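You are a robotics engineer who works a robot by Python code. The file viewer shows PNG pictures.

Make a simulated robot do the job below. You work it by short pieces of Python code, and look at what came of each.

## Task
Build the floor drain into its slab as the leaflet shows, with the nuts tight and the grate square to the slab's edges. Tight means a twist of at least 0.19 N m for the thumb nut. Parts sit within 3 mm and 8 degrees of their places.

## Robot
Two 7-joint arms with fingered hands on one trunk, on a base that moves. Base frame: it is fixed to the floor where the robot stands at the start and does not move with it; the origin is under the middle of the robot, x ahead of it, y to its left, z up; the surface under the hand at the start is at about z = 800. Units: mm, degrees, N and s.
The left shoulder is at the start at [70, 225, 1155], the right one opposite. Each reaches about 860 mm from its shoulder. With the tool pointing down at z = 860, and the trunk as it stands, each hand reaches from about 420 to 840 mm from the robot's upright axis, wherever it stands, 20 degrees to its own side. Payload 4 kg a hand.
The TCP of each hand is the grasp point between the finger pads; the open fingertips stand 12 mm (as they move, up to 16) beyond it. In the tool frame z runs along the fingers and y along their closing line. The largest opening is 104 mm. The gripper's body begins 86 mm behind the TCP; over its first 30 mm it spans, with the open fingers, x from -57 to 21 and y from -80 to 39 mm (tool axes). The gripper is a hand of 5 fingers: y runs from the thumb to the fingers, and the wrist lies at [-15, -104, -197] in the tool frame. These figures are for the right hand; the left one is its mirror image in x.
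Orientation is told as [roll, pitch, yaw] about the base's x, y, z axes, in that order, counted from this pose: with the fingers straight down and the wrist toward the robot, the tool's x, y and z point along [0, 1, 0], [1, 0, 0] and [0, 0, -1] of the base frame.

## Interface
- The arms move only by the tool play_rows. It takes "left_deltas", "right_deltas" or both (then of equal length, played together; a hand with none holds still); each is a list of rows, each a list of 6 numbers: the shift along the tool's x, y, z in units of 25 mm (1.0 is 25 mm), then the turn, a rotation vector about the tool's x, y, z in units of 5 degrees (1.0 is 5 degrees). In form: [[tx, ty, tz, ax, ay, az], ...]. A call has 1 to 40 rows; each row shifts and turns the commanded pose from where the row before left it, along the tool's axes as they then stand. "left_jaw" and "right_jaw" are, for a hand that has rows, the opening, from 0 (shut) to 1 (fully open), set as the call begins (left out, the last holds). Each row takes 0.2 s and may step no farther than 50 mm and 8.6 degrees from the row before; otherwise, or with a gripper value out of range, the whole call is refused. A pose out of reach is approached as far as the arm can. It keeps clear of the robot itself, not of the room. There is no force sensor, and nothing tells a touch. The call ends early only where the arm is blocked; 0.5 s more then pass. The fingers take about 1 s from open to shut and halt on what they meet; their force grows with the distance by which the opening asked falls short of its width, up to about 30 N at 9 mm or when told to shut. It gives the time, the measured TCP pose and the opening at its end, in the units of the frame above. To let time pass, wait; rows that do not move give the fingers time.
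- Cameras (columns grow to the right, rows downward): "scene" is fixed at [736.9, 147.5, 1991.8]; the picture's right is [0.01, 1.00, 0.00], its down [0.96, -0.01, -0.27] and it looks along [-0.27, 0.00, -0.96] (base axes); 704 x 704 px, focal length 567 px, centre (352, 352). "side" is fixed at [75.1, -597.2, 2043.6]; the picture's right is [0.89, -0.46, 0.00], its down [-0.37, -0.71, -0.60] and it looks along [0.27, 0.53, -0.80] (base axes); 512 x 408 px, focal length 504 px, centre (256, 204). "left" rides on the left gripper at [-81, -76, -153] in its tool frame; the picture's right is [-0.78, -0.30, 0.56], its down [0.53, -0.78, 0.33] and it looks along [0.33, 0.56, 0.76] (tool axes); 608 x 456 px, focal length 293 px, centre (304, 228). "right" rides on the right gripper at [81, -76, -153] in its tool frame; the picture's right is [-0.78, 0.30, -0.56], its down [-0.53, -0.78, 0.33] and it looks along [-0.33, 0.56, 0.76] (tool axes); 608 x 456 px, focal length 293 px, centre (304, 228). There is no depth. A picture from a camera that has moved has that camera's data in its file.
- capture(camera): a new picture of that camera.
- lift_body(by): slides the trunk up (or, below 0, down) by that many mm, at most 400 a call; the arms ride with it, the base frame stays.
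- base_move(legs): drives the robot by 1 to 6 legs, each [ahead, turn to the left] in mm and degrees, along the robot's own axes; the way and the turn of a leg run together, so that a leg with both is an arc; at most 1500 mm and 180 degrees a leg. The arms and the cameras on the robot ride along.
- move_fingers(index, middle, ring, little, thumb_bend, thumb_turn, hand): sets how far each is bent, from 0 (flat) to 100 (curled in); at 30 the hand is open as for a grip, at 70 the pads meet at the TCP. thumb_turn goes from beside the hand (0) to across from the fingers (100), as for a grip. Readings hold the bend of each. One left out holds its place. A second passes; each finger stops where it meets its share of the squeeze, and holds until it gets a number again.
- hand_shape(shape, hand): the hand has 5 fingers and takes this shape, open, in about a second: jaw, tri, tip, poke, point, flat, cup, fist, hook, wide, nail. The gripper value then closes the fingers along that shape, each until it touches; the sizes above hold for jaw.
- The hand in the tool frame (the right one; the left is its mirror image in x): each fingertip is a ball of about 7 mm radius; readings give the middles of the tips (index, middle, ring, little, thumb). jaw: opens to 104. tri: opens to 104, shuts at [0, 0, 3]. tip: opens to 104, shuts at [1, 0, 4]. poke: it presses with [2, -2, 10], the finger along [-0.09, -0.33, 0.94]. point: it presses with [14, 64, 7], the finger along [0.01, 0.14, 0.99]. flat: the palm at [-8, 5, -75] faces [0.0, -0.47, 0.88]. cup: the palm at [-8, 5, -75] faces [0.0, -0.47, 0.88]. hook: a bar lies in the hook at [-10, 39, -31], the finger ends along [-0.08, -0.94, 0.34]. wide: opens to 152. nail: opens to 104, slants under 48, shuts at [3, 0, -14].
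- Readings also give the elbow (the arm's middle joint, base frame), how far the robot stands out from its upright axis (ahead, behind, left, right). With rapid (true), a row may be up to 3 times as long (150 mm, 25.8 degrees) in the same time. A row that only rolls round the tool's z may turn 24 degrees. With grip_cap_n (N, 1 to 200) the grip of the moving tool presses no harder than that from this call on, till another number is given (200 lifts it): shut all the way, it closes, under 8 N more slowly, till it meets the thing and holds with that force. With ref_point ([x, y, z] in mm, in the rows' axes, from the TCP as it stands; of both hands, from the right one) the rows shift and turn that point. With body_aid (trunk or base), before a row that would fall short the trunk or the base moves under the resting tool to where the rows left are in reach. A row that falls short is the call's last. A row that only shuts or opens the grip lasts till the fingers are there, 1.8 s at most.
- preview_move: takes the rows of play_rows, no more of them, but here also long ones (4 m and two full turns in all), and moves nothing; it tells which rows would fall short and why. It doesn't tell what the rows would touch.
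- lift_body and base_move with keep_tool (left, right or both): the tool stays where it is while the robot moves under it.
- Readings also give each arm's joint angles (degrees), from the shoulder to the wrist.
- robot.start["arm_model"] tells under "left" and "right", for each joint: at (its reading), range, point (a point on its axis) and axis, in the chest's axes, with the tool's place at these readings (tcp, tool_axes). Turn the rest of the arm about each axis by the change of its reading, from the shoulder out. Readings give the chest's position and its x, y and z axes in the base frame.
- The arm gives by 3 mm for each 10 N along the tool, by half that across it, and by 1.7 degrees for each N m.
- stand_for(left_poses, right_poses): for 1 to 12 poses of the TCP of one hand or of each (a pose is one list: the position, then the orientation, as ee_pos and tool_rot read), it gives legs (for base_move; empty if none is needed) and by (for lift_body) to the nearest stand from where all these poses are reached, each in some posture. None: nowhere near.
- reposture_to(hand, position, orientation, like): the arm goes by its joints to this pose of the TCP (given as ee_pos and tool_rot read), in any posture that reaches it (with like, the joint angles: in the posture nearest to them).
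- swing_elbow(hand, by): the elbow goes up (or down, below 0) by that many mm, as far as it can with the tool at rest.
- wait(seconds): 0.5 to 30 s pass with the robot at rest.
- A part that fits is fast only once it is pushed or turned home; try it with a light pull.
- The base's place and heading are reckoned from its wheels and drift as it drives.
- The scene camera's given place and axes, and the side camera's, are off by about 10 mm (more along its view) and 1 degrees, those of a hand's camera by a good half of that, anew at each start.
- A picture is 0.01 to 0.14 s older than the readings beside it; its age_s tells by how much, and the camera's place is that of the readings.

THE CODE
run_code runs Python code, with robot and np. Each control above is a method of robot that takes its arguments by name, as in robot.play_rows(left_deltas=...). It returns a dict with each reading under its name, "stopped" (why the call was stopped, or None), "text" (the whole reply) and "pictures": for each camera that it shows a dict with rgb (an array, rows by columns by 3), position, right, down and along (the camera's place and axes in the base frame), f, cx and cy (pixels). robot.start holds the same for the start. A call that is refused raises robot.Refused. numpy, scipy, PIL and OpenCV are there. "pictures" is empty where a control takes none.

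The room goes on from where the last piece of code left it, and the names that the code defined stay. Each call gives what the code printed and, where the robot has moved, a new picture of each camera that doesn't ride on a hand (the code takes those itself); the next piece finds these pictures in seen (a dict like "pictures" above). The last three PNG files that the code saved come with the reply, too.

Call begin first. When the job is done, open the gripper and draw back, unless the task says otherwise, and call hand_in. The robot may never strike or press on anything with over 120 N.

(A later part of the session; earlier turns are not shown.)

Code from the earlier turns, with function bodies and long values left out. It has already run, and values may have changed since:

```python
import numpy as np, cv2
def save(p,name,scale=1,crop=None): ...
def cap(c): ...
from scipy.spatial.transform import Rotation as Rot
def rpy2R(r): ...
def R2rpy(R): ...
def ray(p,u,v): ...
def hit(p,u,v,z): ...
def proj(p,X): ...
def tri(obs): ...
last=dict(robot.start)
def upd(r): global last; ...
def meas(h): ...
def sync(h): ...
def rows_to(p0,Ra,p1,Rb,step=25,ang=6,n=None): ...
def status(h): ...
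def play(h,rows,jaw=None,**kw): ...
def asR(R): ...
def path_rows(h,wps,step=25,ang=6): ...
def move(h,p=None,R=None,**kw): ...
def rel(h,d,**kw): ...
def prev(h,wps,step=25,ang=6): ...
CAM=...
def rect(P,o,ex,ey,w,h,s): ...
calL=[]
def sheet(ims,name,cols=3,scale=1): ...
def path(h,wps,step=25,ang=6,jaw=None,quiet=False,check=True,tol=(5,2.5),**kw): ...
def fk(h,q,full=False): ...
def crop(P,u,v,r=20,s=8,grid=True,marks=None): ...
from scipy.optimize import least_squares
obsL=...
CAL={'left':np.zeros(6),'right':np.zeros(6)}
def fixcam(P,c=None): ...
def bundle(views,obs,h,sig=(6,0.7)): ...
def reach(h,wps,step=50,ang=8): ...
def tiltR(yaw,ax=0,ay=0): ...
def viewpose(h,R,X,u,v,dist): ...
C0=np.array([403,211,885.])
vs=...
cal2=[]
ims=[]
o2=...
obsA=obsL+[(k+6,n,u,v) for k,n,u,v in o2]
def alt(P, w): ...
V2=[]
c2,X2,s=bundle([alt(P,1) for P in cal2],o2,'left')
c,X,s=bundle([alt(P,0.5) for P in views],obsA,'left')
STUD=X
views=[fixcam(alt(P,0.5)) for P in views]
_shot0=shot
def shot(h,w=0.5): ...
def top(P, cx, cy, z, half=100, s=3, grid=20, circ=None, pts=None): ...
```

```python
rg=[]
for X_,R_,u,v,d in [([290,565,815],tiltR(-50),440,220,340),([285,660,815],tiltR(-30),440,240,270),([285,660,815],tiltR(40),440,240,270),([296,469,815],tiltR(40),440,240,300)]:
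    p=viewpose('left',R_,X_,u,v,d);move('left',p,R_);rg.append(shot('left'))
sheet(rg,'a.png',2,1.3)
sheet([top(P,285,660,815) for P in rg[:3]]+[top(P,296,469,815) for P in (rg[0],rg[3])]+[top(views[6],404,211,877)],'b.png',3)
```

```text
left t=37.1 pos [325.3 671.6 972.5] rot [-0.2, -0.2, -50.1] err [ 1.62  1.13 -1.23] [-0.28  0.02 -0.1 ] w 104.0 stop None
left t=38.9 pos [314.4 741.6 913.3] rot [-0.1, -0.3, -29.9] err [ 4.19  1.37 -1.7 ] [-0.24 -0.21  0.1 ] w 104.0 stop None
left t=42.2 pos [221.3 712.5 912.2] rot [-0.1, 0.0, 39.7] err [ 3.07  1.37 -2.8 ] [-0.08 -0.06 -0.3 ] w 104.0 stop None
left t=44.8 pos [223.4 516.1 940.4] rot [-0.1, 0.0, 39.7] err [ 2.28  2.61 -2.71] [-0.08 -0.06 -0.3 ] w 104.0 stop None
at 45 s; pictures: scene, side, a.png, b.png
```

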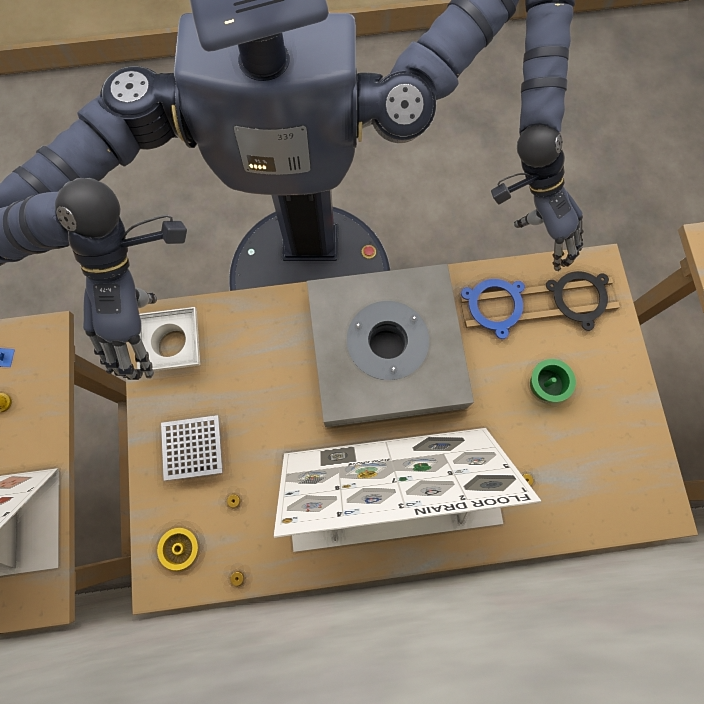

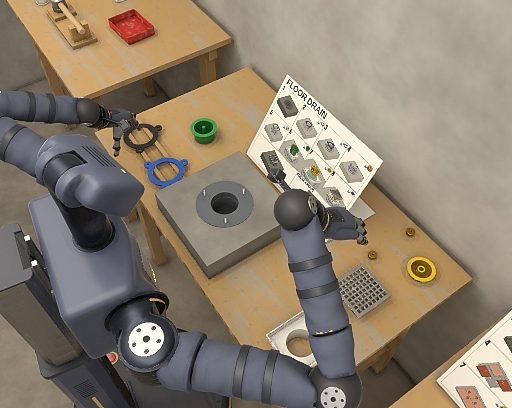

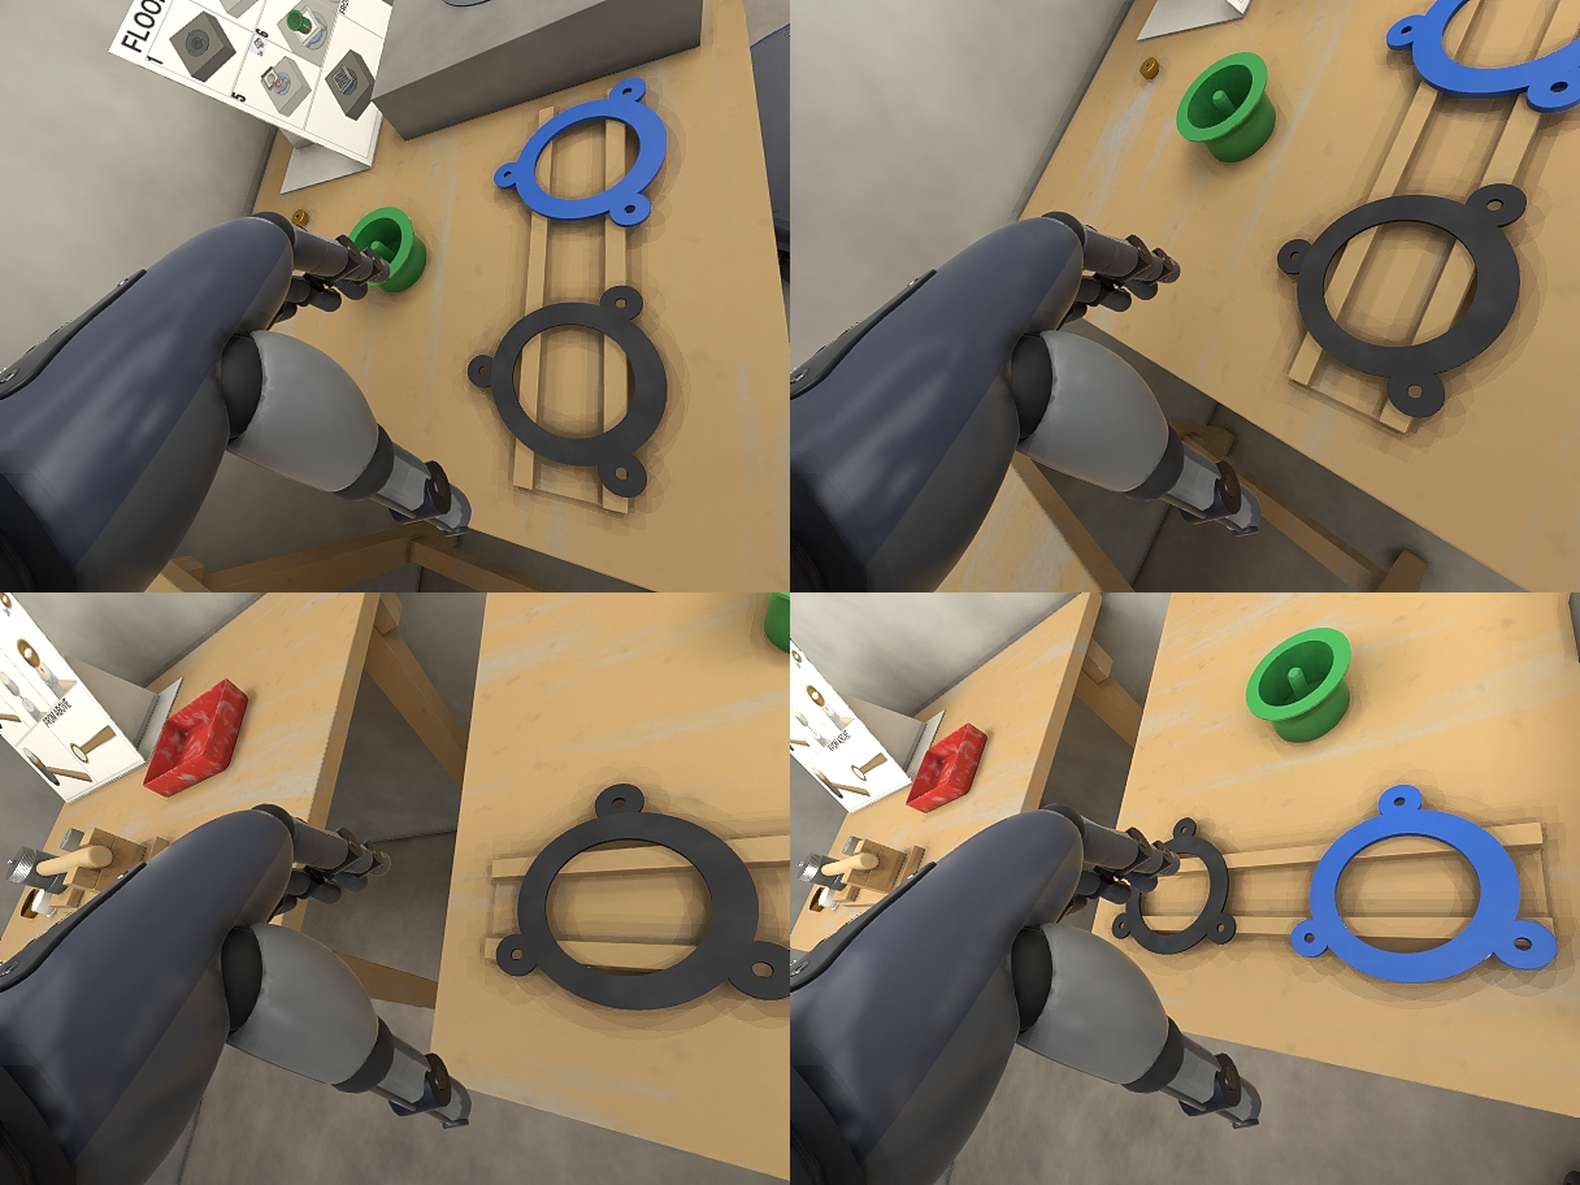

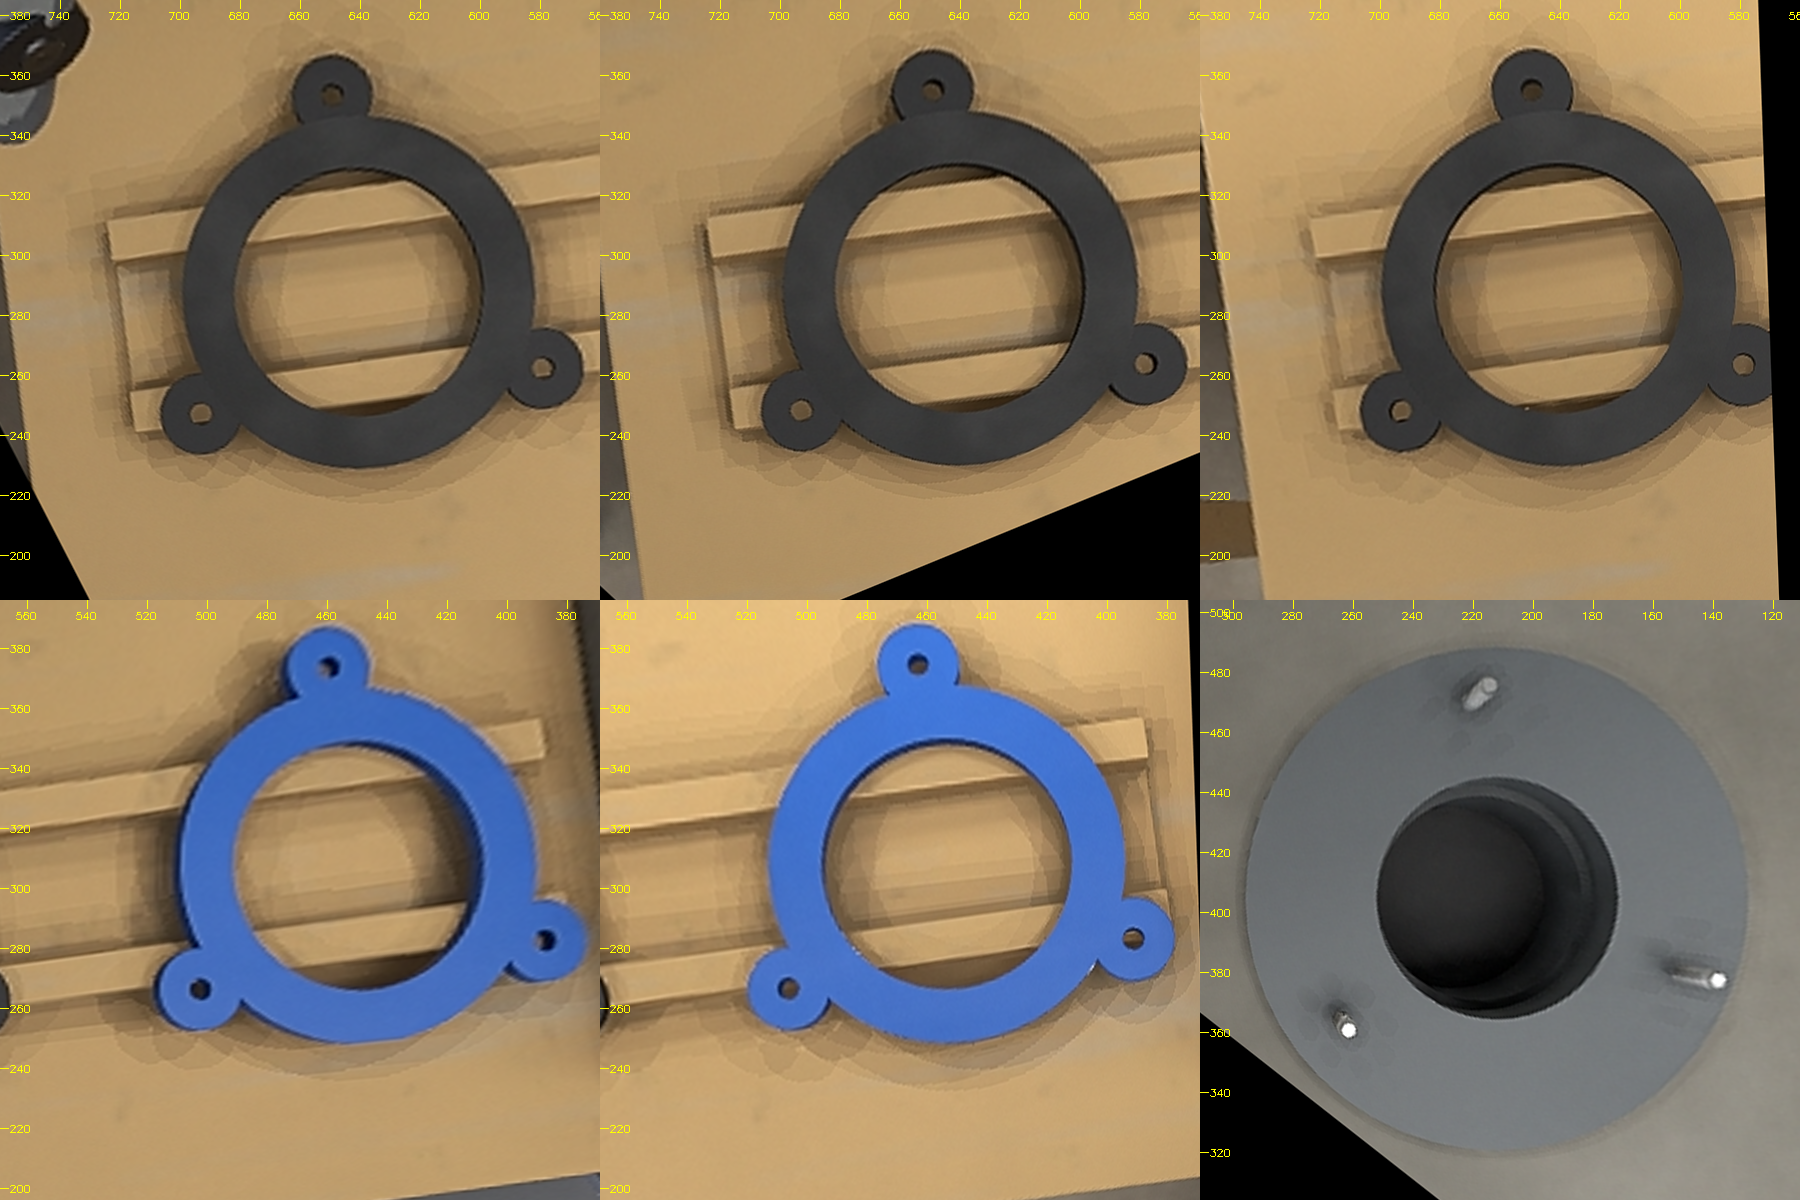

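```python
def tips(h): 
    print(last[h+'_shape'],'w',last[h+'_grip_width'],'bend',last[h+'_bend']);print(np.array(last[h+'_fingertips']).tolist())
def grip(h,j,cap=None,n=1):
    kw={} if cap is None else dict(grip_cap_n=cap)
    return play(h,[[0]*6]*n,jaw=j,**kw)
def shape(h,s): return upd(robot.hand_shape(shape=s,hand=h))
move('left',[300,600,960],tiltR(-20))
shape('left','wide');tips('left');ims=[shot('left')]
for j in (0.9,0.8,0.75,0.6,0.4,0.2):
    grip('left',j);upd(robot.wait(seconds=0.5));tips('left')
    if j in (0.8,0.4): ims.append(shot('left'))
shape('left','tri');tips('left')
for j in (0.6,0.3,0.15):
    grip('left',j);upd(robot.wait(seconds=0.5));tips('left')
    if j in (0.3,): ims.append(shot('left'))
shape('left','nail');tips('left')
for j in (0.6,0.4,0.3,0.15):
    grip('left',j);upd(robot.wait(seconds=0.5));tips('left')
    if j in (0.3,): ims.append(shot('left'))
shape('left','tip');tips('left')
for j in (0.4,0.3,0.15):
    grip('left',j);upd(robot.wait(seconds=0.5));tips('left')
    if j in (0.3,): ims.append(shot('left'))
sheet(ims,'a.png',3)
```

```text
left t=47.7 pos [303.9 600.5 958.2] rot [-0.4, -0.3, -20.2] err [ 3.9  0.5 -1.8] [-0.48 -0.14 -0.2 ] w 104.0 stop None
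wide w 150.2 bend [14.0, 17.0, 16.0, 5.0, 0.0, 100.0]
[[-6.2, 82.6, -14.0], [10.4, 82.1, -11.7], [27.8, 79.0, -12.5], [45.0, 74.5, -32.8], [-0.7, -83.2, -14.0]]
wide w 136.4 bend [21.0, 21.0, 19.0, 12.0, 0.0, 100.0]
[[-5.2, 75.2, -7.5], [11.7, 75.7, -6.4], [28.7, 76.6, -9.3], [42.9, 69.1, -29.3], [0.0, -76.1, -7.7]]
wide w 121.9 bend [26.0, 25.0, 24.0, 19.0, 0.0, 98.0]
[[-5.4, 67.4, -2.1], [10.9, 67.6, -1.1], [27.3, 67.5, -5.1], [42.9, 65.3, -25.5], [-0.5, -68.7, -2.5]]
wide w 114.1 bend [28.0, 28.0, 27.0, 26.0, 38.0, 97.0]
[[-5.5, 64.3, -0.1], [10.9, 63.6, 1.1], [27.1, 64.6, -1.9], [43.7, 60.2, -21.1], [-0.6, -64.1, -0.6]]
wide w 91.1 bend [35.0, 35.0, 35.0, 37.0, 35.0, 98.0]
[[-6.6, 53.4, 4.2], [10.8, 53.0, 4.2], [26.7, 53.1, 0.1], [42.2, 51.0, -16.4], [0.5, -53.0, 3.2]]
wide w 61.5 bend [47.0, 46.0, 47.0, 49.0, 46.0, 100.0]
[[-5.8, 37.0, 3.2], [11.0, 37.7, 3.6], [27.0, 37.5, -0.1], [42.2, 35.1, -10.3], [-0.4, -38.5, 2.2]]
wide w 31.0 bend [59.0, 58.0, 58.0, 58.0, 58.0, 100.0]
[[-6.4, 22.1, 4.4], [11.0, 22.3, 4.0], [26.5, 22.8, 0.2], [43.2, 25.4, -11.8], [-0.4, -23.9, 3.3]]
tri w 103.3 bend [32.0, 30.0, 93.0, 93.0, 30.0, 97.0]
[[-8.4, 56.3, 4.1], [9.1, 59.3, 4.0], [25.1, -7.3, -52.5], [37.5, -8.4, -56.6], [0.0, -59.6, 1.9]]
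tri w 63.2 bend [46.0, 46.0, 95.0, 96.0, 46.0, 99.0]
[[-9.1, 38.0, 3.9], [9.0, 38.2, 4.2], [25.4, -7.6, -54.8], [37.5, -8.5, -62.2], [0.5, -38.7, 3.3]]
tri w 30.5 bend [58.0, 58.0, 95.0, 96.0, 59.0, 100.0]
[[-9.0, 21.7, 3.9], [9.3, 22.2, 4.5], [25.4, -7.6, -54.8], [36.5, -7.7, -62.1], [0.3, -23.3, 3.4]]
tri w 13.8 bend [64.0, 64.0, 95.0, 96.0, 65.0, 100.0]
[[-7.7, 13.9, 3.9], [8.2, 14.6, 4.1], [24.5, -7.1, -54.9], [36.5, -8.0, -62.1], [0.2, -15.1, 3.2]]
nail w 93.2 bend [33.0, 92.0, 95.0, 96.0, 35.0, 98.0]
[[-1.0, 53.9, 4.3], [8.9, -3.1, -44.9], [24.5, -7.1, -54.9], [36.5, -8.0, -62.1], [0.6, -57.8, 1.6]]
nail w 62.1 bend [49.0, 93.0, 95.0, 96.0, 38.0, 100.0]
[[-0.5, 38.0, -3.6], [8.5, -3.8, -47.3], [25.4, -7.6, -54.8], [35.4, -7.3, -61.5], [0.6, -39.1, -3.9]]
nail w 41.3 bend [64.0, 93.0, 95.0, 96.0, 42.0, 100.0]
[[-0.8, 27.1, -13.9], [8.5, -3.8, -47.3], [25.4, -7.6, -54.8], [35.4, -7.3, -61.5], [-1.3, -28.0, -15.2]]
nail w 31.4 bend [70.0, 93.0, 95.0, 96.0, 50.0, 100.0]
[[-2.4, 22.9, -14.1], [8.9, -4.3, -46.9], [25.0, -7.1, -54.5], [37.3, -8.2, -63.1], [-1.7, -23.0, -14.8]]
nail w 16.2 bend [73.0, 93.0, 95.0, 96.0, 50.0, 100.0]
[[-2.8, 15.1, -14.2], [8.9, -4.1, -47.3], [25.3, -6.6, -54.4], [35.4, -7.6, -60.5], [-3.2, -15.7, -15.4]]
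tip w 92.1 bend [33.0, 93.0, 95.0, 96.0, 33.0, 97.0]
[[-0.2, 55.9, 3.2], [8.9, -4.1, -47.3], [25.3, -6.6, -54.4], [35.4, -7.6, -60.5], [-0.5, -58.0, 1.8]]
tip w 41.3 bend [54.0, 93.0, 95.0, 96.0, 55.0, 100.0]
[[-0.1, 27.8, 3.4], [8.9, -4.1, -47.3], [24.3, -6.9, -56.3], [35.7, -7.6, -61.7], [0.7, -28.8, 3.6]]
tip w 30.0 bend [57.0, 93.0, 95.0, 96.0, 59.0, 100.0]
[[-0.2, 23.6, 3.6], [8.9, -4.1, -47.3], [25.2, -7.0, -55.4], [35.7, -7.6, -61.7], [-0.7, -23.7, 3.0]]
tip w 15.2 bend [64.0, 93.0, 95.0, 96.0, 64.0, 100.0]
[[-0.2, 14.1, 3.7], [8.6, -4.4, -47.3], [24.6, -7.0, -55.7], [35.5, -8.4, -62.3], [0.0, -15.8, 3.3]]
at 84 s; pictures: scene, side, a.png
```

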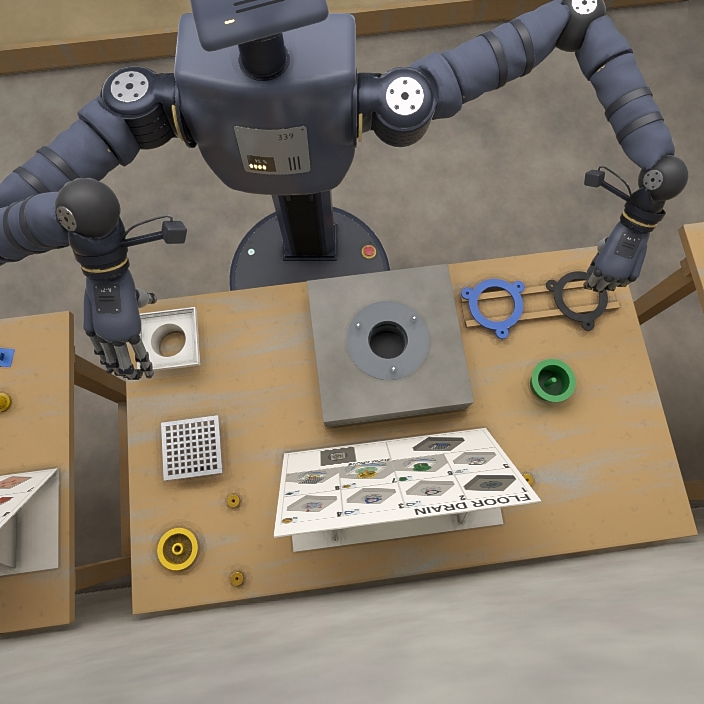

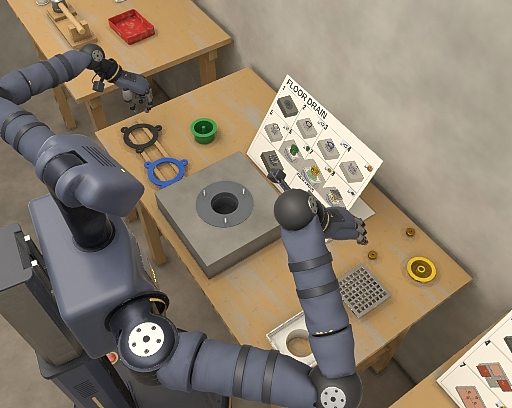

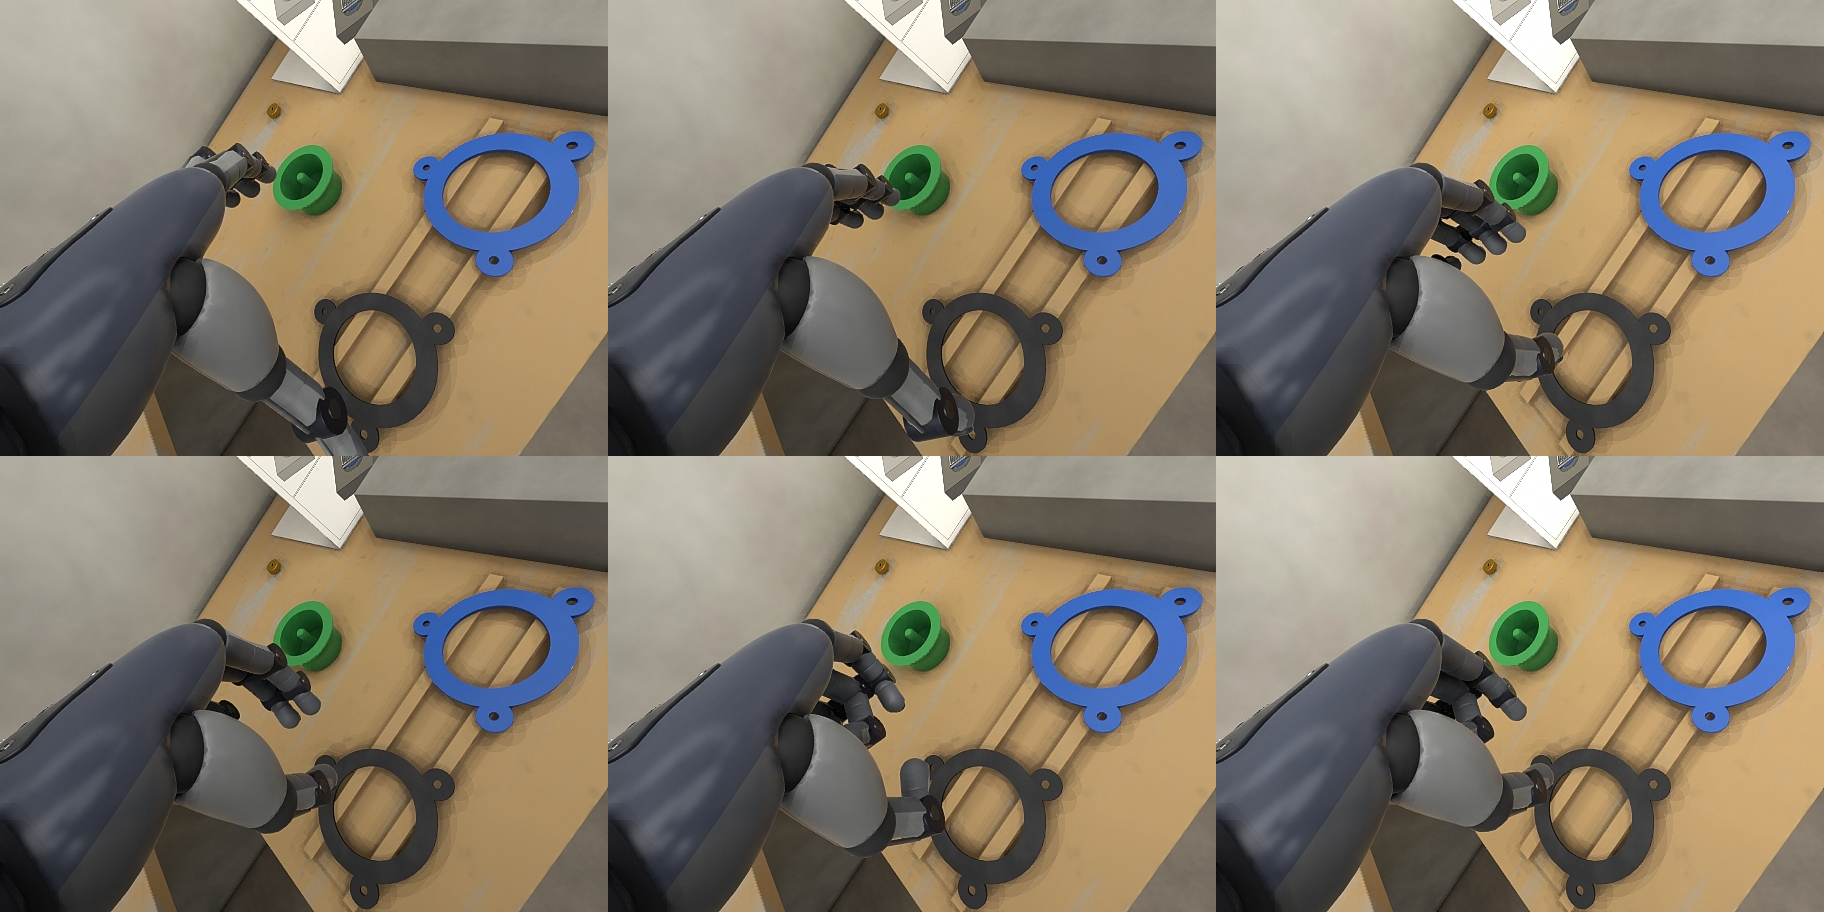

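```python
sync('right')
vsr=[(tiltR(40),170,250,290),(tiltR(80),170,230,270),(tiltR(120),160,270,270),(tiltR(150),170,230,280),(tiltR(100,15,12),160,200,290),(tiltR(70,-18,-15),150,300,280),(tiltR(60,25,0),150,170,280),(tiltR(60,0,22),190,200,320)]
wps=[]
for R_,u,v,d in vsr:
    p=viewpose('right',R_,C0,u,v,d);print(p,reach('right',[([480,-50,1080],tiltR(30)),(p,R_)])[0])
```

```text
[ 437.46  140.64 1006.01] True
[482.63 171.06 982.15] False
[464.85 251.99 992.29] False
[471.1  270.42 991.42] False
[532.78 210.68 977.06] False
[ 428.46  185.21 1021.99] True
[503.31 134.69 990.  ] True
[476.09  80.5  971.42] True
at 84 s; pictures: scene, side
```

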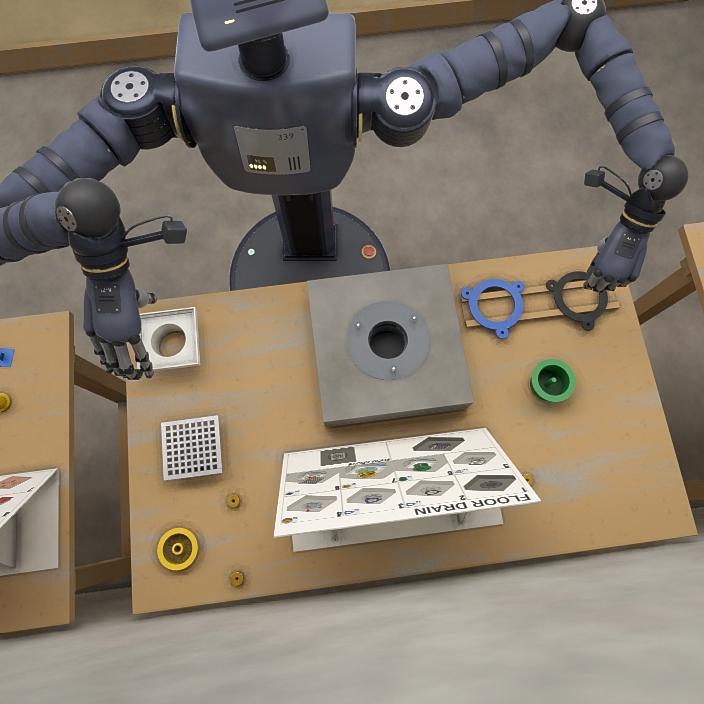

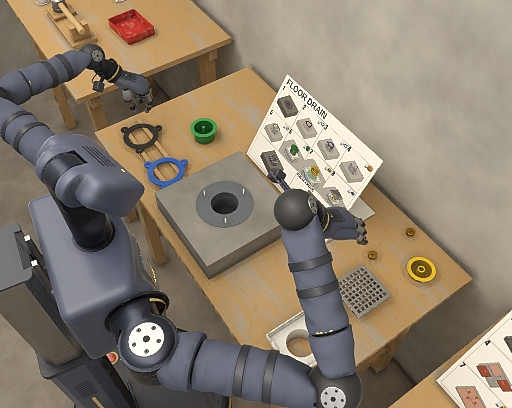

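```python
try:
    r=upd(robot.reposture_to(hand='right',position=[500,-200,1120],orientation=[0,0,20],like=[70,42,-35,110,65,-110,25]))
    print(r['text']);sync('right')
except robot.Refused as e: print(e)
for R_,u,v,d in vsr:
    p=viewpose('right',R_,C0,u,v,d);print(p,reach('right',[([480,-50,1080],tiltR(30)),(p,R_)])[0])
```

```text
time_s: 89.6
left_ee_pos: [303.0, 600.2, 958.7]
left_tool_rot: [-0.2, -0.3, -20.1]
left_grip_width: 15.2
left_shape: tip
left_bend: [64.0, 93.0, 95.0, 96.0, 64.0, 100.0]
left_fingertips: [[-0.2, 14.1, 3.7], [8.6, -4.4, -47.3], [24.6, -7.0, -55.7], [35.5, -8.4, -62.3], [0.0, -15.8, 3.3]]
left_joint angles: [71.9, 119.9, -80.9, 98.3, 127.0, -56.3, -52.2]
left_elbow: [-70.0, 520.7, 1195.0]
right_ee_pos: [500.2, -200.3, 1119.7]
right_tool_rot: [0.2, -0.1, 20.1]
right_grip_width: 103.9
right_shape: jaw
right_bend: [30.0, 30.0, 30.0, 30.0, 30.0, 97.0]
right_fingertips: [[6.7, 58.5, 2.4], [-11.3, 59.0, 4.5], [-27.8, 60.1, -0.5], [-43.2, 57.7, -18.7], [-0.2, -59.2, 1.7]]
right_joint angles: [85.6, 52.2, -50.6, 114.8, 78.4, -95.1, 36.9]
right_elbow: [283.3, -475.4, 1141.8]
trunk travel left (down, up): [-645.0, 295.0]
robot x, y, heading: [0.0, 0.9, 0.1]
stands out: [578.0, 270.0, 710.0, 555.0]
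chest position: [0.2, 0.4, 1146.4]
chest axes: [[1.0, 0.0, 0.0001], [0.0, 1.0, 0.0], [-0.0001, 0.0, 1.0]]
[ 437.46  140.64 1006.01] True
[482.63 171.06 982.15] True
[464.85 251.99 992.29] True
[471.1  270.42 991.42] False
[532.78 210.68 977.06] False
[ 428.46  185.21 1021.99] True
[503.31 134.69 990.  ] True
[476.09  80.5  971.42] True
at 90 s; pictures: scene, side
```

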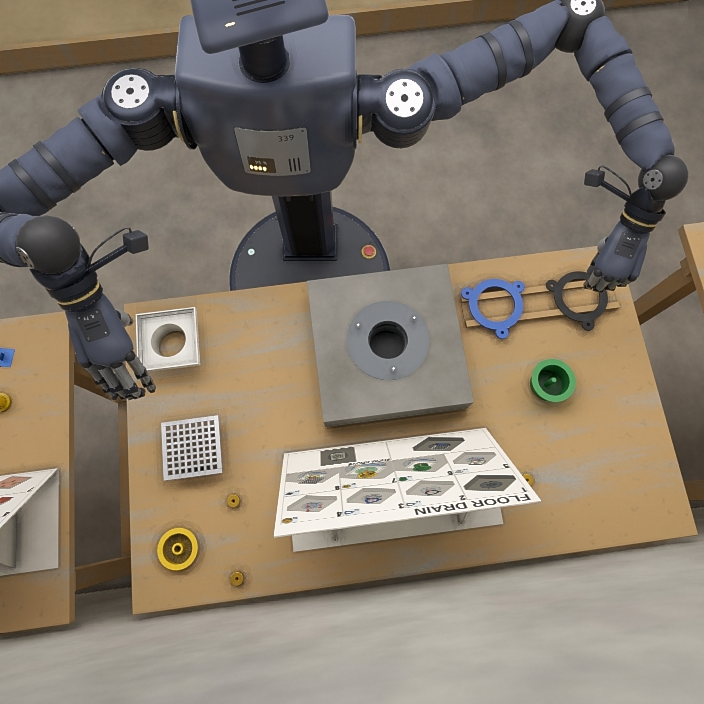

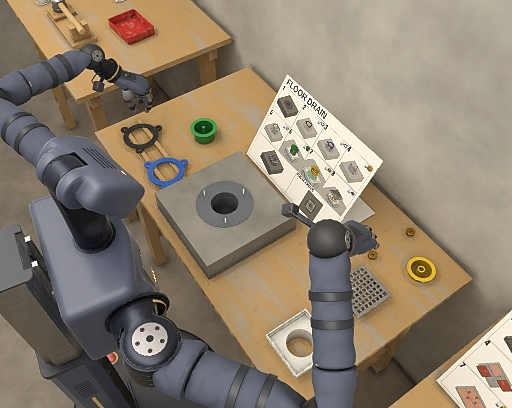

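```python
vsr=[(tiltR(60,0,22),190,200,320),(tiltR(40),170,250,290),(tiltR(80),170,230,270),(tiltR(120),160,270,270),(tiltR(105,-15,10),150,290,270),(tiltR(70,-18,-15),150,300,280),(tiltR(60,25,0),150,170,280),(tiltR(10),150,260,290)]
move('right',[480,-50,1080],tiltR(30))
calR=[]
for R_,u,v,d in vsr:
    p=viewpose('right',R_,C0,u,v,d)
    if p[2]<960 or not reach('right',[(p,R_)])[0]: print('skip',p);continue
    move('right',p,R_);calR.append(shot('right'))
ims=[]
for k,P in enumerate(calR):
    for n in STUD:
        u,v=proj(P,STUD[n]);ims.append(crop(P,u,v,20,6,marks=[u,v]));print(k,n,round(u,1),round(v,1))
sheet(ims,'a.png',6)
```

```text
right t=91.5 pos [ 478.5  -49.8 1080. ] rot [-0.5, 0.3, 29.9] err [-1.5  0.2  0. ] [-0.58  0.01 -0.1 ] w 103.9 stop None
right t=93.4 pos [475.8  80.6 970.4] rot [21.6, 0.3, 59.8] err [-0.29  0.1  -1.02] [-0.46 -0.2  -0.2 ] w 103.9 stop None
right t=95.3 pos [ 437.9  140.  1006.3] rot [-0.4, 0.3, 39.9] err [ 0.44 -0.64  0.29] [-0.5  -0.03 -0.1 ] w 103.9 stop None
right t=97.5 pos [483.4 172.5 982.6] rot [0.0, 0.4, 79.7] err [0.77 1.44 0.45] [-0.39  0.07 -0.3 ] w 103.9 stop None
right t=100.0 pos [464.9 251.9 991.1] rot [0.3, 0.3, 120.0] err [ 0.05 -0.09 -1.19] [-0.41  0.11 -0.  ] w 103.9 stop None
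right t=101.8 pos [492.2 228.9 983.1] rot [10.3, -14.7, 103.2] err [ 0.22  0.98 -0.71] [-0.23  0.01 -0.44] w 103.9 stop None
right t=104.5 pos [ 431.   184.7 1021.8] rot [-15.6, -17.7, 72.3] err [ 2.54 -0.51 -0.19] [-0.11 -0.06 -0.17] w 103.9 stop None
right t=107.0 pos [505.5 136.  988.1] rot [0.0, 25.6, 59.8] err [ 2.19  1.31 -1.9 ] [-0.52  0.3  -0.2 ] w 103.9 stop None
right t=109.9 pos [ 414.3  126.5 1009.2] rot [-0.2, -0.3, 9.9] err [ 0.59 -0.02 -1.48] [-0.15 -0.33 -0.1 ] w 103.9 stop None
0 far 256.3 182.5
0 left 146.2 149.8
0 right 160.8 248.9
1 far 235.8 217.6
1 left 99.3 198.2
1 right 169.7 323.5
2 far 249.6 246.2
2 left 149.1 153.7
2 right 103.7 290.5
3 far 218.4 331.1
3 left 197.0 200.9
3 right 56.0 281.5
4 far 228.2 325.5
4 left 162.8 218.1
4 right 44.3 324.6
5 far 222.4 299.5
5 left 120.2 221.1
5 right 108.4 378.6
6 far 233.0 165.0
6 left 88.4 88.2
6 right 107.9 243.4
7 far 195.7 201.1
7 left 51.0 250.3
7 right 192.6 324.7
at 110 s; pictures: scene, side, a.png
```

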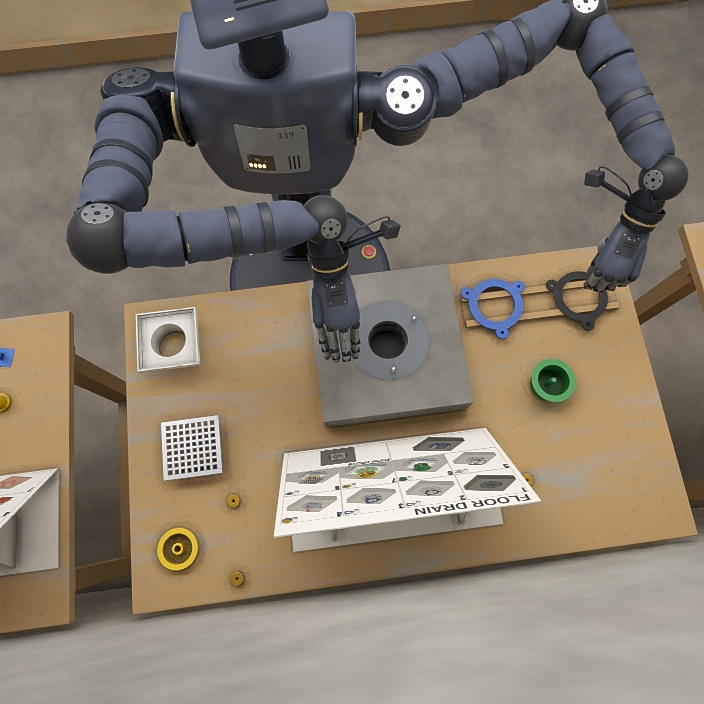

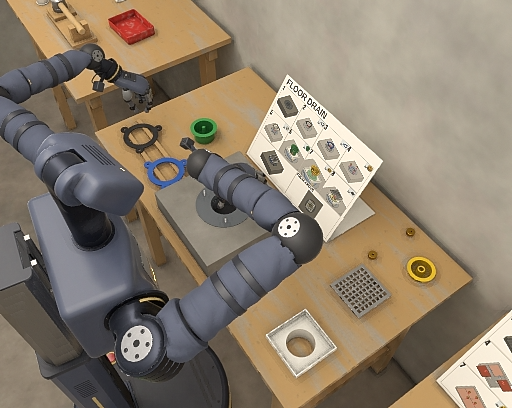

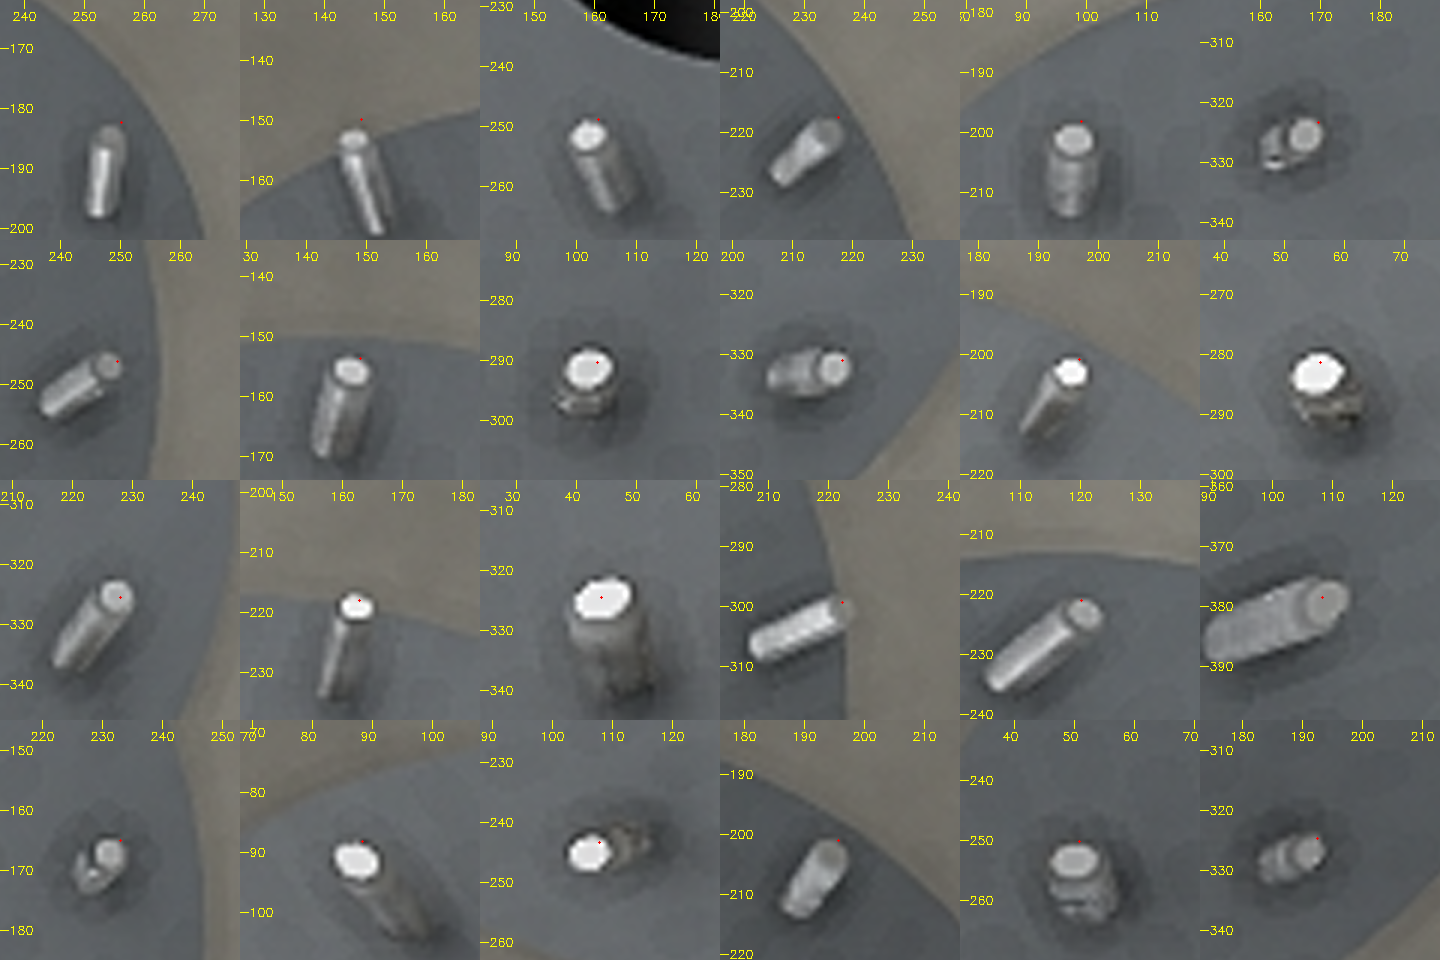

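```python
vals=[[(254.5,184.8),(144.9,153.2),(159.1,251.4)],[(233.8,219.8),(97.8,201.0),(167.6,325.5)],[(248.0,247.0),(147.6,155.8),(102.2,291.5)],[(217.1,332.4),(195.5,203.0),(55.6,283.3)],[(227.5,325.3),(162.5,219.2),(44.4,324.7)],[(221.9,300.2),(120.5,223.0),(108.9,379.0)],[(231.4,167.1),(87.4,91.3),(106.3,245.2)],[(194.6,203.5),(49.9,253.3),(191.0,326.9)]]
obsR=[(k,n,u,v) for k,row in enumerate(vals) for n,(u,v) in zip(('far','left','right'),row)]
cR,XR,s=bundle(calR,obsR,'right');print(XR,STUD)
CAL['right']=cR;calR=[fixcam(P) for P in calR]
# circle edge fitting
from scipy.ndimage import map_coordinates,gaussian_filter
def edge_pts(P,c,r,z,w=4,n=90,sign=0,thr=6,chan=None,angs=None):
    img=np.asarray(P['rgb']).astype(float)
    g=img.mean(2) if chan is None else img@np.array(chan,float)
    th=np.linspace(0,2*np.pi,n,endpoint=False) if angs is None else np.radians(angs)
    rr=np.arange(-w,w+.01,0.2)+r;out=[]
    for t in th:
        Xw=np.stack([c[0]+rr*np.cos(t),c[1]+rr*np.sin(t),np.full_like(rr,z)],-1);m=proj(P,Xw)
        if m.min()<2 or m[:,0].max()>g.shape[1]-2 or m[:,1].max()>g.shape[0]-2: continue
        pr=map_coordinates(g,[m[:,1]-.5,m[:,0]-.5],order=1)
        d=np.gradient(gaussian_filter(pr,2),0.2);d=np.abs(d) if sign==0 else d*sign
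        i=np.argmax(d)
        if d[i]>thr and 1<i<len(rr)-2: out.append(m[i])
    return np.array(out).reshape(-1,2)
def fit_circle(Ps,c,r,z,fixz=False,fixr=False,its=2,**kw):
    x=np.array([c[0],c[1],r,z],float)
    for it in range(its):
        E=[edge_pts(P,x[:2],x[2],x[3],**kw) for P in Ps]
        def res(y):
            o=[]
            for P,e in zip(Ps,E):
                if len(e)==0: continue
                d=P['along']+np.outer((e[:,0]-P['cx'])/P['f'],P['right'])+np.outer((e[:,1]-P['cy'])/P['f'],P['down'])
                Xw=P['position']+d*((y[3]-P['position'][2])/d[:,2])[:,None]
                o.append(np.hypot(Xw[:,0]-y[0],Xw[:,1]-y[1])-y[2])
            o.append([1e3*(y[3]-z)*fixz,1e3*(y[2]-r)*fixr])
            return np.concatenate(o)
        s=least_squares(res,x,loss='cauchy',f_scale=0.5);x=s.x
    return x,float(np.median(np.abs(s.fun))),sum(len(e) for e in E)
print('hole L',fit_circle(views,(404.4,211.5),40,877,sign=1))
print('hole R',fit_circle(calR,(404.4,211.5),40,877,sign=1))
print('gasket out',fit_circle(rg[:3],(289,640),58.5,815,sign=1))
print('gasket in',fit_circle(rg[:3],(289,640),41,815,sign=-1))
sv=[]
move('right',[450,-50,1040],tiltR(10))
for X_,R_,u,v,d in [([372,-253,840],tiltR(20),170,230,300),([372,-253,840],tiltR(90),170,230,300),([605,-186,810],tiltR(60),170,230,280),([605,-186,810],tiltR(0),170,230,280),([770,-130,810],tiltR(0),170,230,330),([770,-130,810],tiltR(30),170,200,330)]:
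    p=viewpose('right',R_,X_,u,v,d);print(p,reach('right',[(p,R_)])[0])
```

```text
cal [-0.41 -1.11 -2.89  0.49  0.08  0.18] sd [1.82 1.74 1.44 0.37 0.36 0.31] rms 0.44906360430558734
{'far': array([469.56, 220.91, 896.96]), 'left': array([363.25, 264.25, 898.05]), 'right': array([378.63, 150.59, 897.93])} {'far': array([470.05, 220.37, 895.58]), 'left': array([363.85, 263.95, 896.83]), 'right': array([379.17, 150.21, 896.65])}
hole L (array([404.24, 211.57,  40.55, 875.17]), 0.2073736381695923, 1170)
hole R (array([403.81, 211.74,  40.42, 877.18]), 0.21978185564909225, 720)
gasket out (array([288.16, 640.31,  58.85, 816.61]), 0.2465072596277409, 222)
gasket in (array([288.1 , 640.52,  40.82, 815.28]), 0.4699392670053655, 270)
right t=112.4 pos [ 447.6  -52.1 1038. ] rot [-0.1, -0.2, 9.9] err [-2.4 -2.1 -2. ] [-0.06 -0.21 -0.1 ] w 103.9 stop None
[ 366.79 -346.24  964.95] True
[ 457.84 -289.79  964.95] True
[ 664.42 -254.1   916.42] True
[ 575.73 -271.51  916.42] True
[ 721.93 -216.32  962.74] True
[ 759.52 -254.63  951.46] True
at 112 s; pictures: scene, side
```

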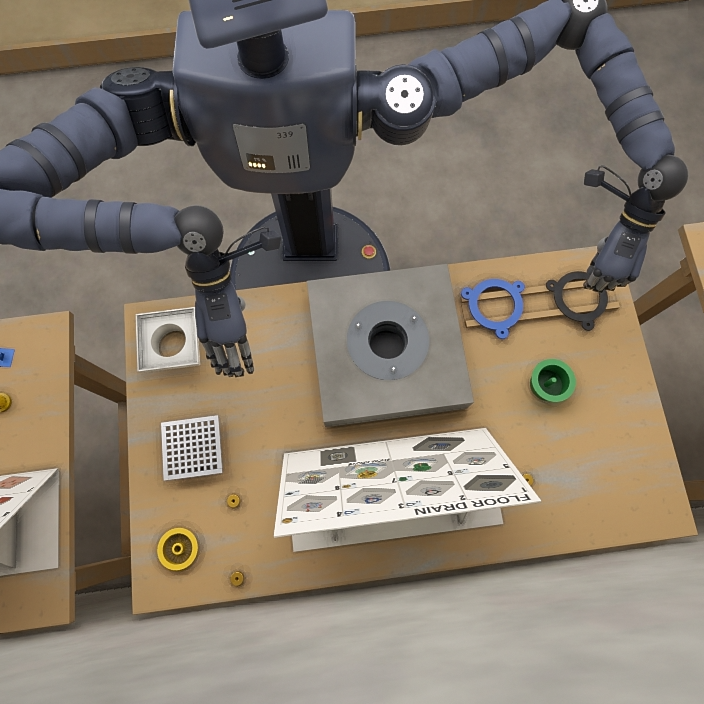

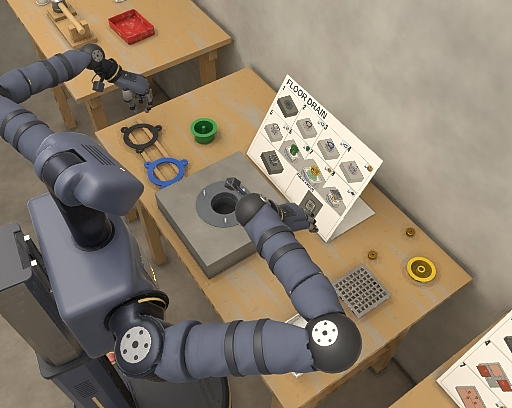

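```python
for X_,R_,u,v,d in [([372,-253,840],tiltR(20),170,230,320),([372,-253,840],tiltR(90),170,230,320)]:
    p=viewpose('right',R_,X_,u,v,d);move('right',p,R_);sv.append(shot('right'))
move('right',[450,-200,1020],tiltR(-20));sv.append(shot('right'))
move('right',[450,-150,1020],tiltR(-55));sv.append(shot('right'))
print(last['right_elbow'])
sheet(sv,'a.png',2,1.3)
```

```text
right t=115.4 pos [ 357.4 -350.1  983.5] rot [-0.4, -0.2, 20.0] err [-2.43 -0.98  0.02] [-0.31 -0.32 -0.  ] w 103.9 stop None
right t=118.8 pos [ 457.7 -296.9  984.2] rot [-0.1, 0.1, 89.9] err [-0.46  0.41  0.72] [-0.1 -0.1 -0.1] w 103.9 stop None
right t=123.4 pos [ 447.5 -199.9 1020.3] rot [-0.3, 0.2, -20.3] err [-2.5  0.1  0.3] [-0.21  0.29 -0.3 ] w 103.9 stop None
right t=125.6 pos [ 450.  -148.9 1021.3] rot [-0.2, -0.3, -55.1] err [0.  1.1 1.3] [-0.36 -0.01 -0.1 ] w 103.9 stop None
[323.9, -363.9, 1308.4]
at 126 s; pictures: scene, side, a.png
```

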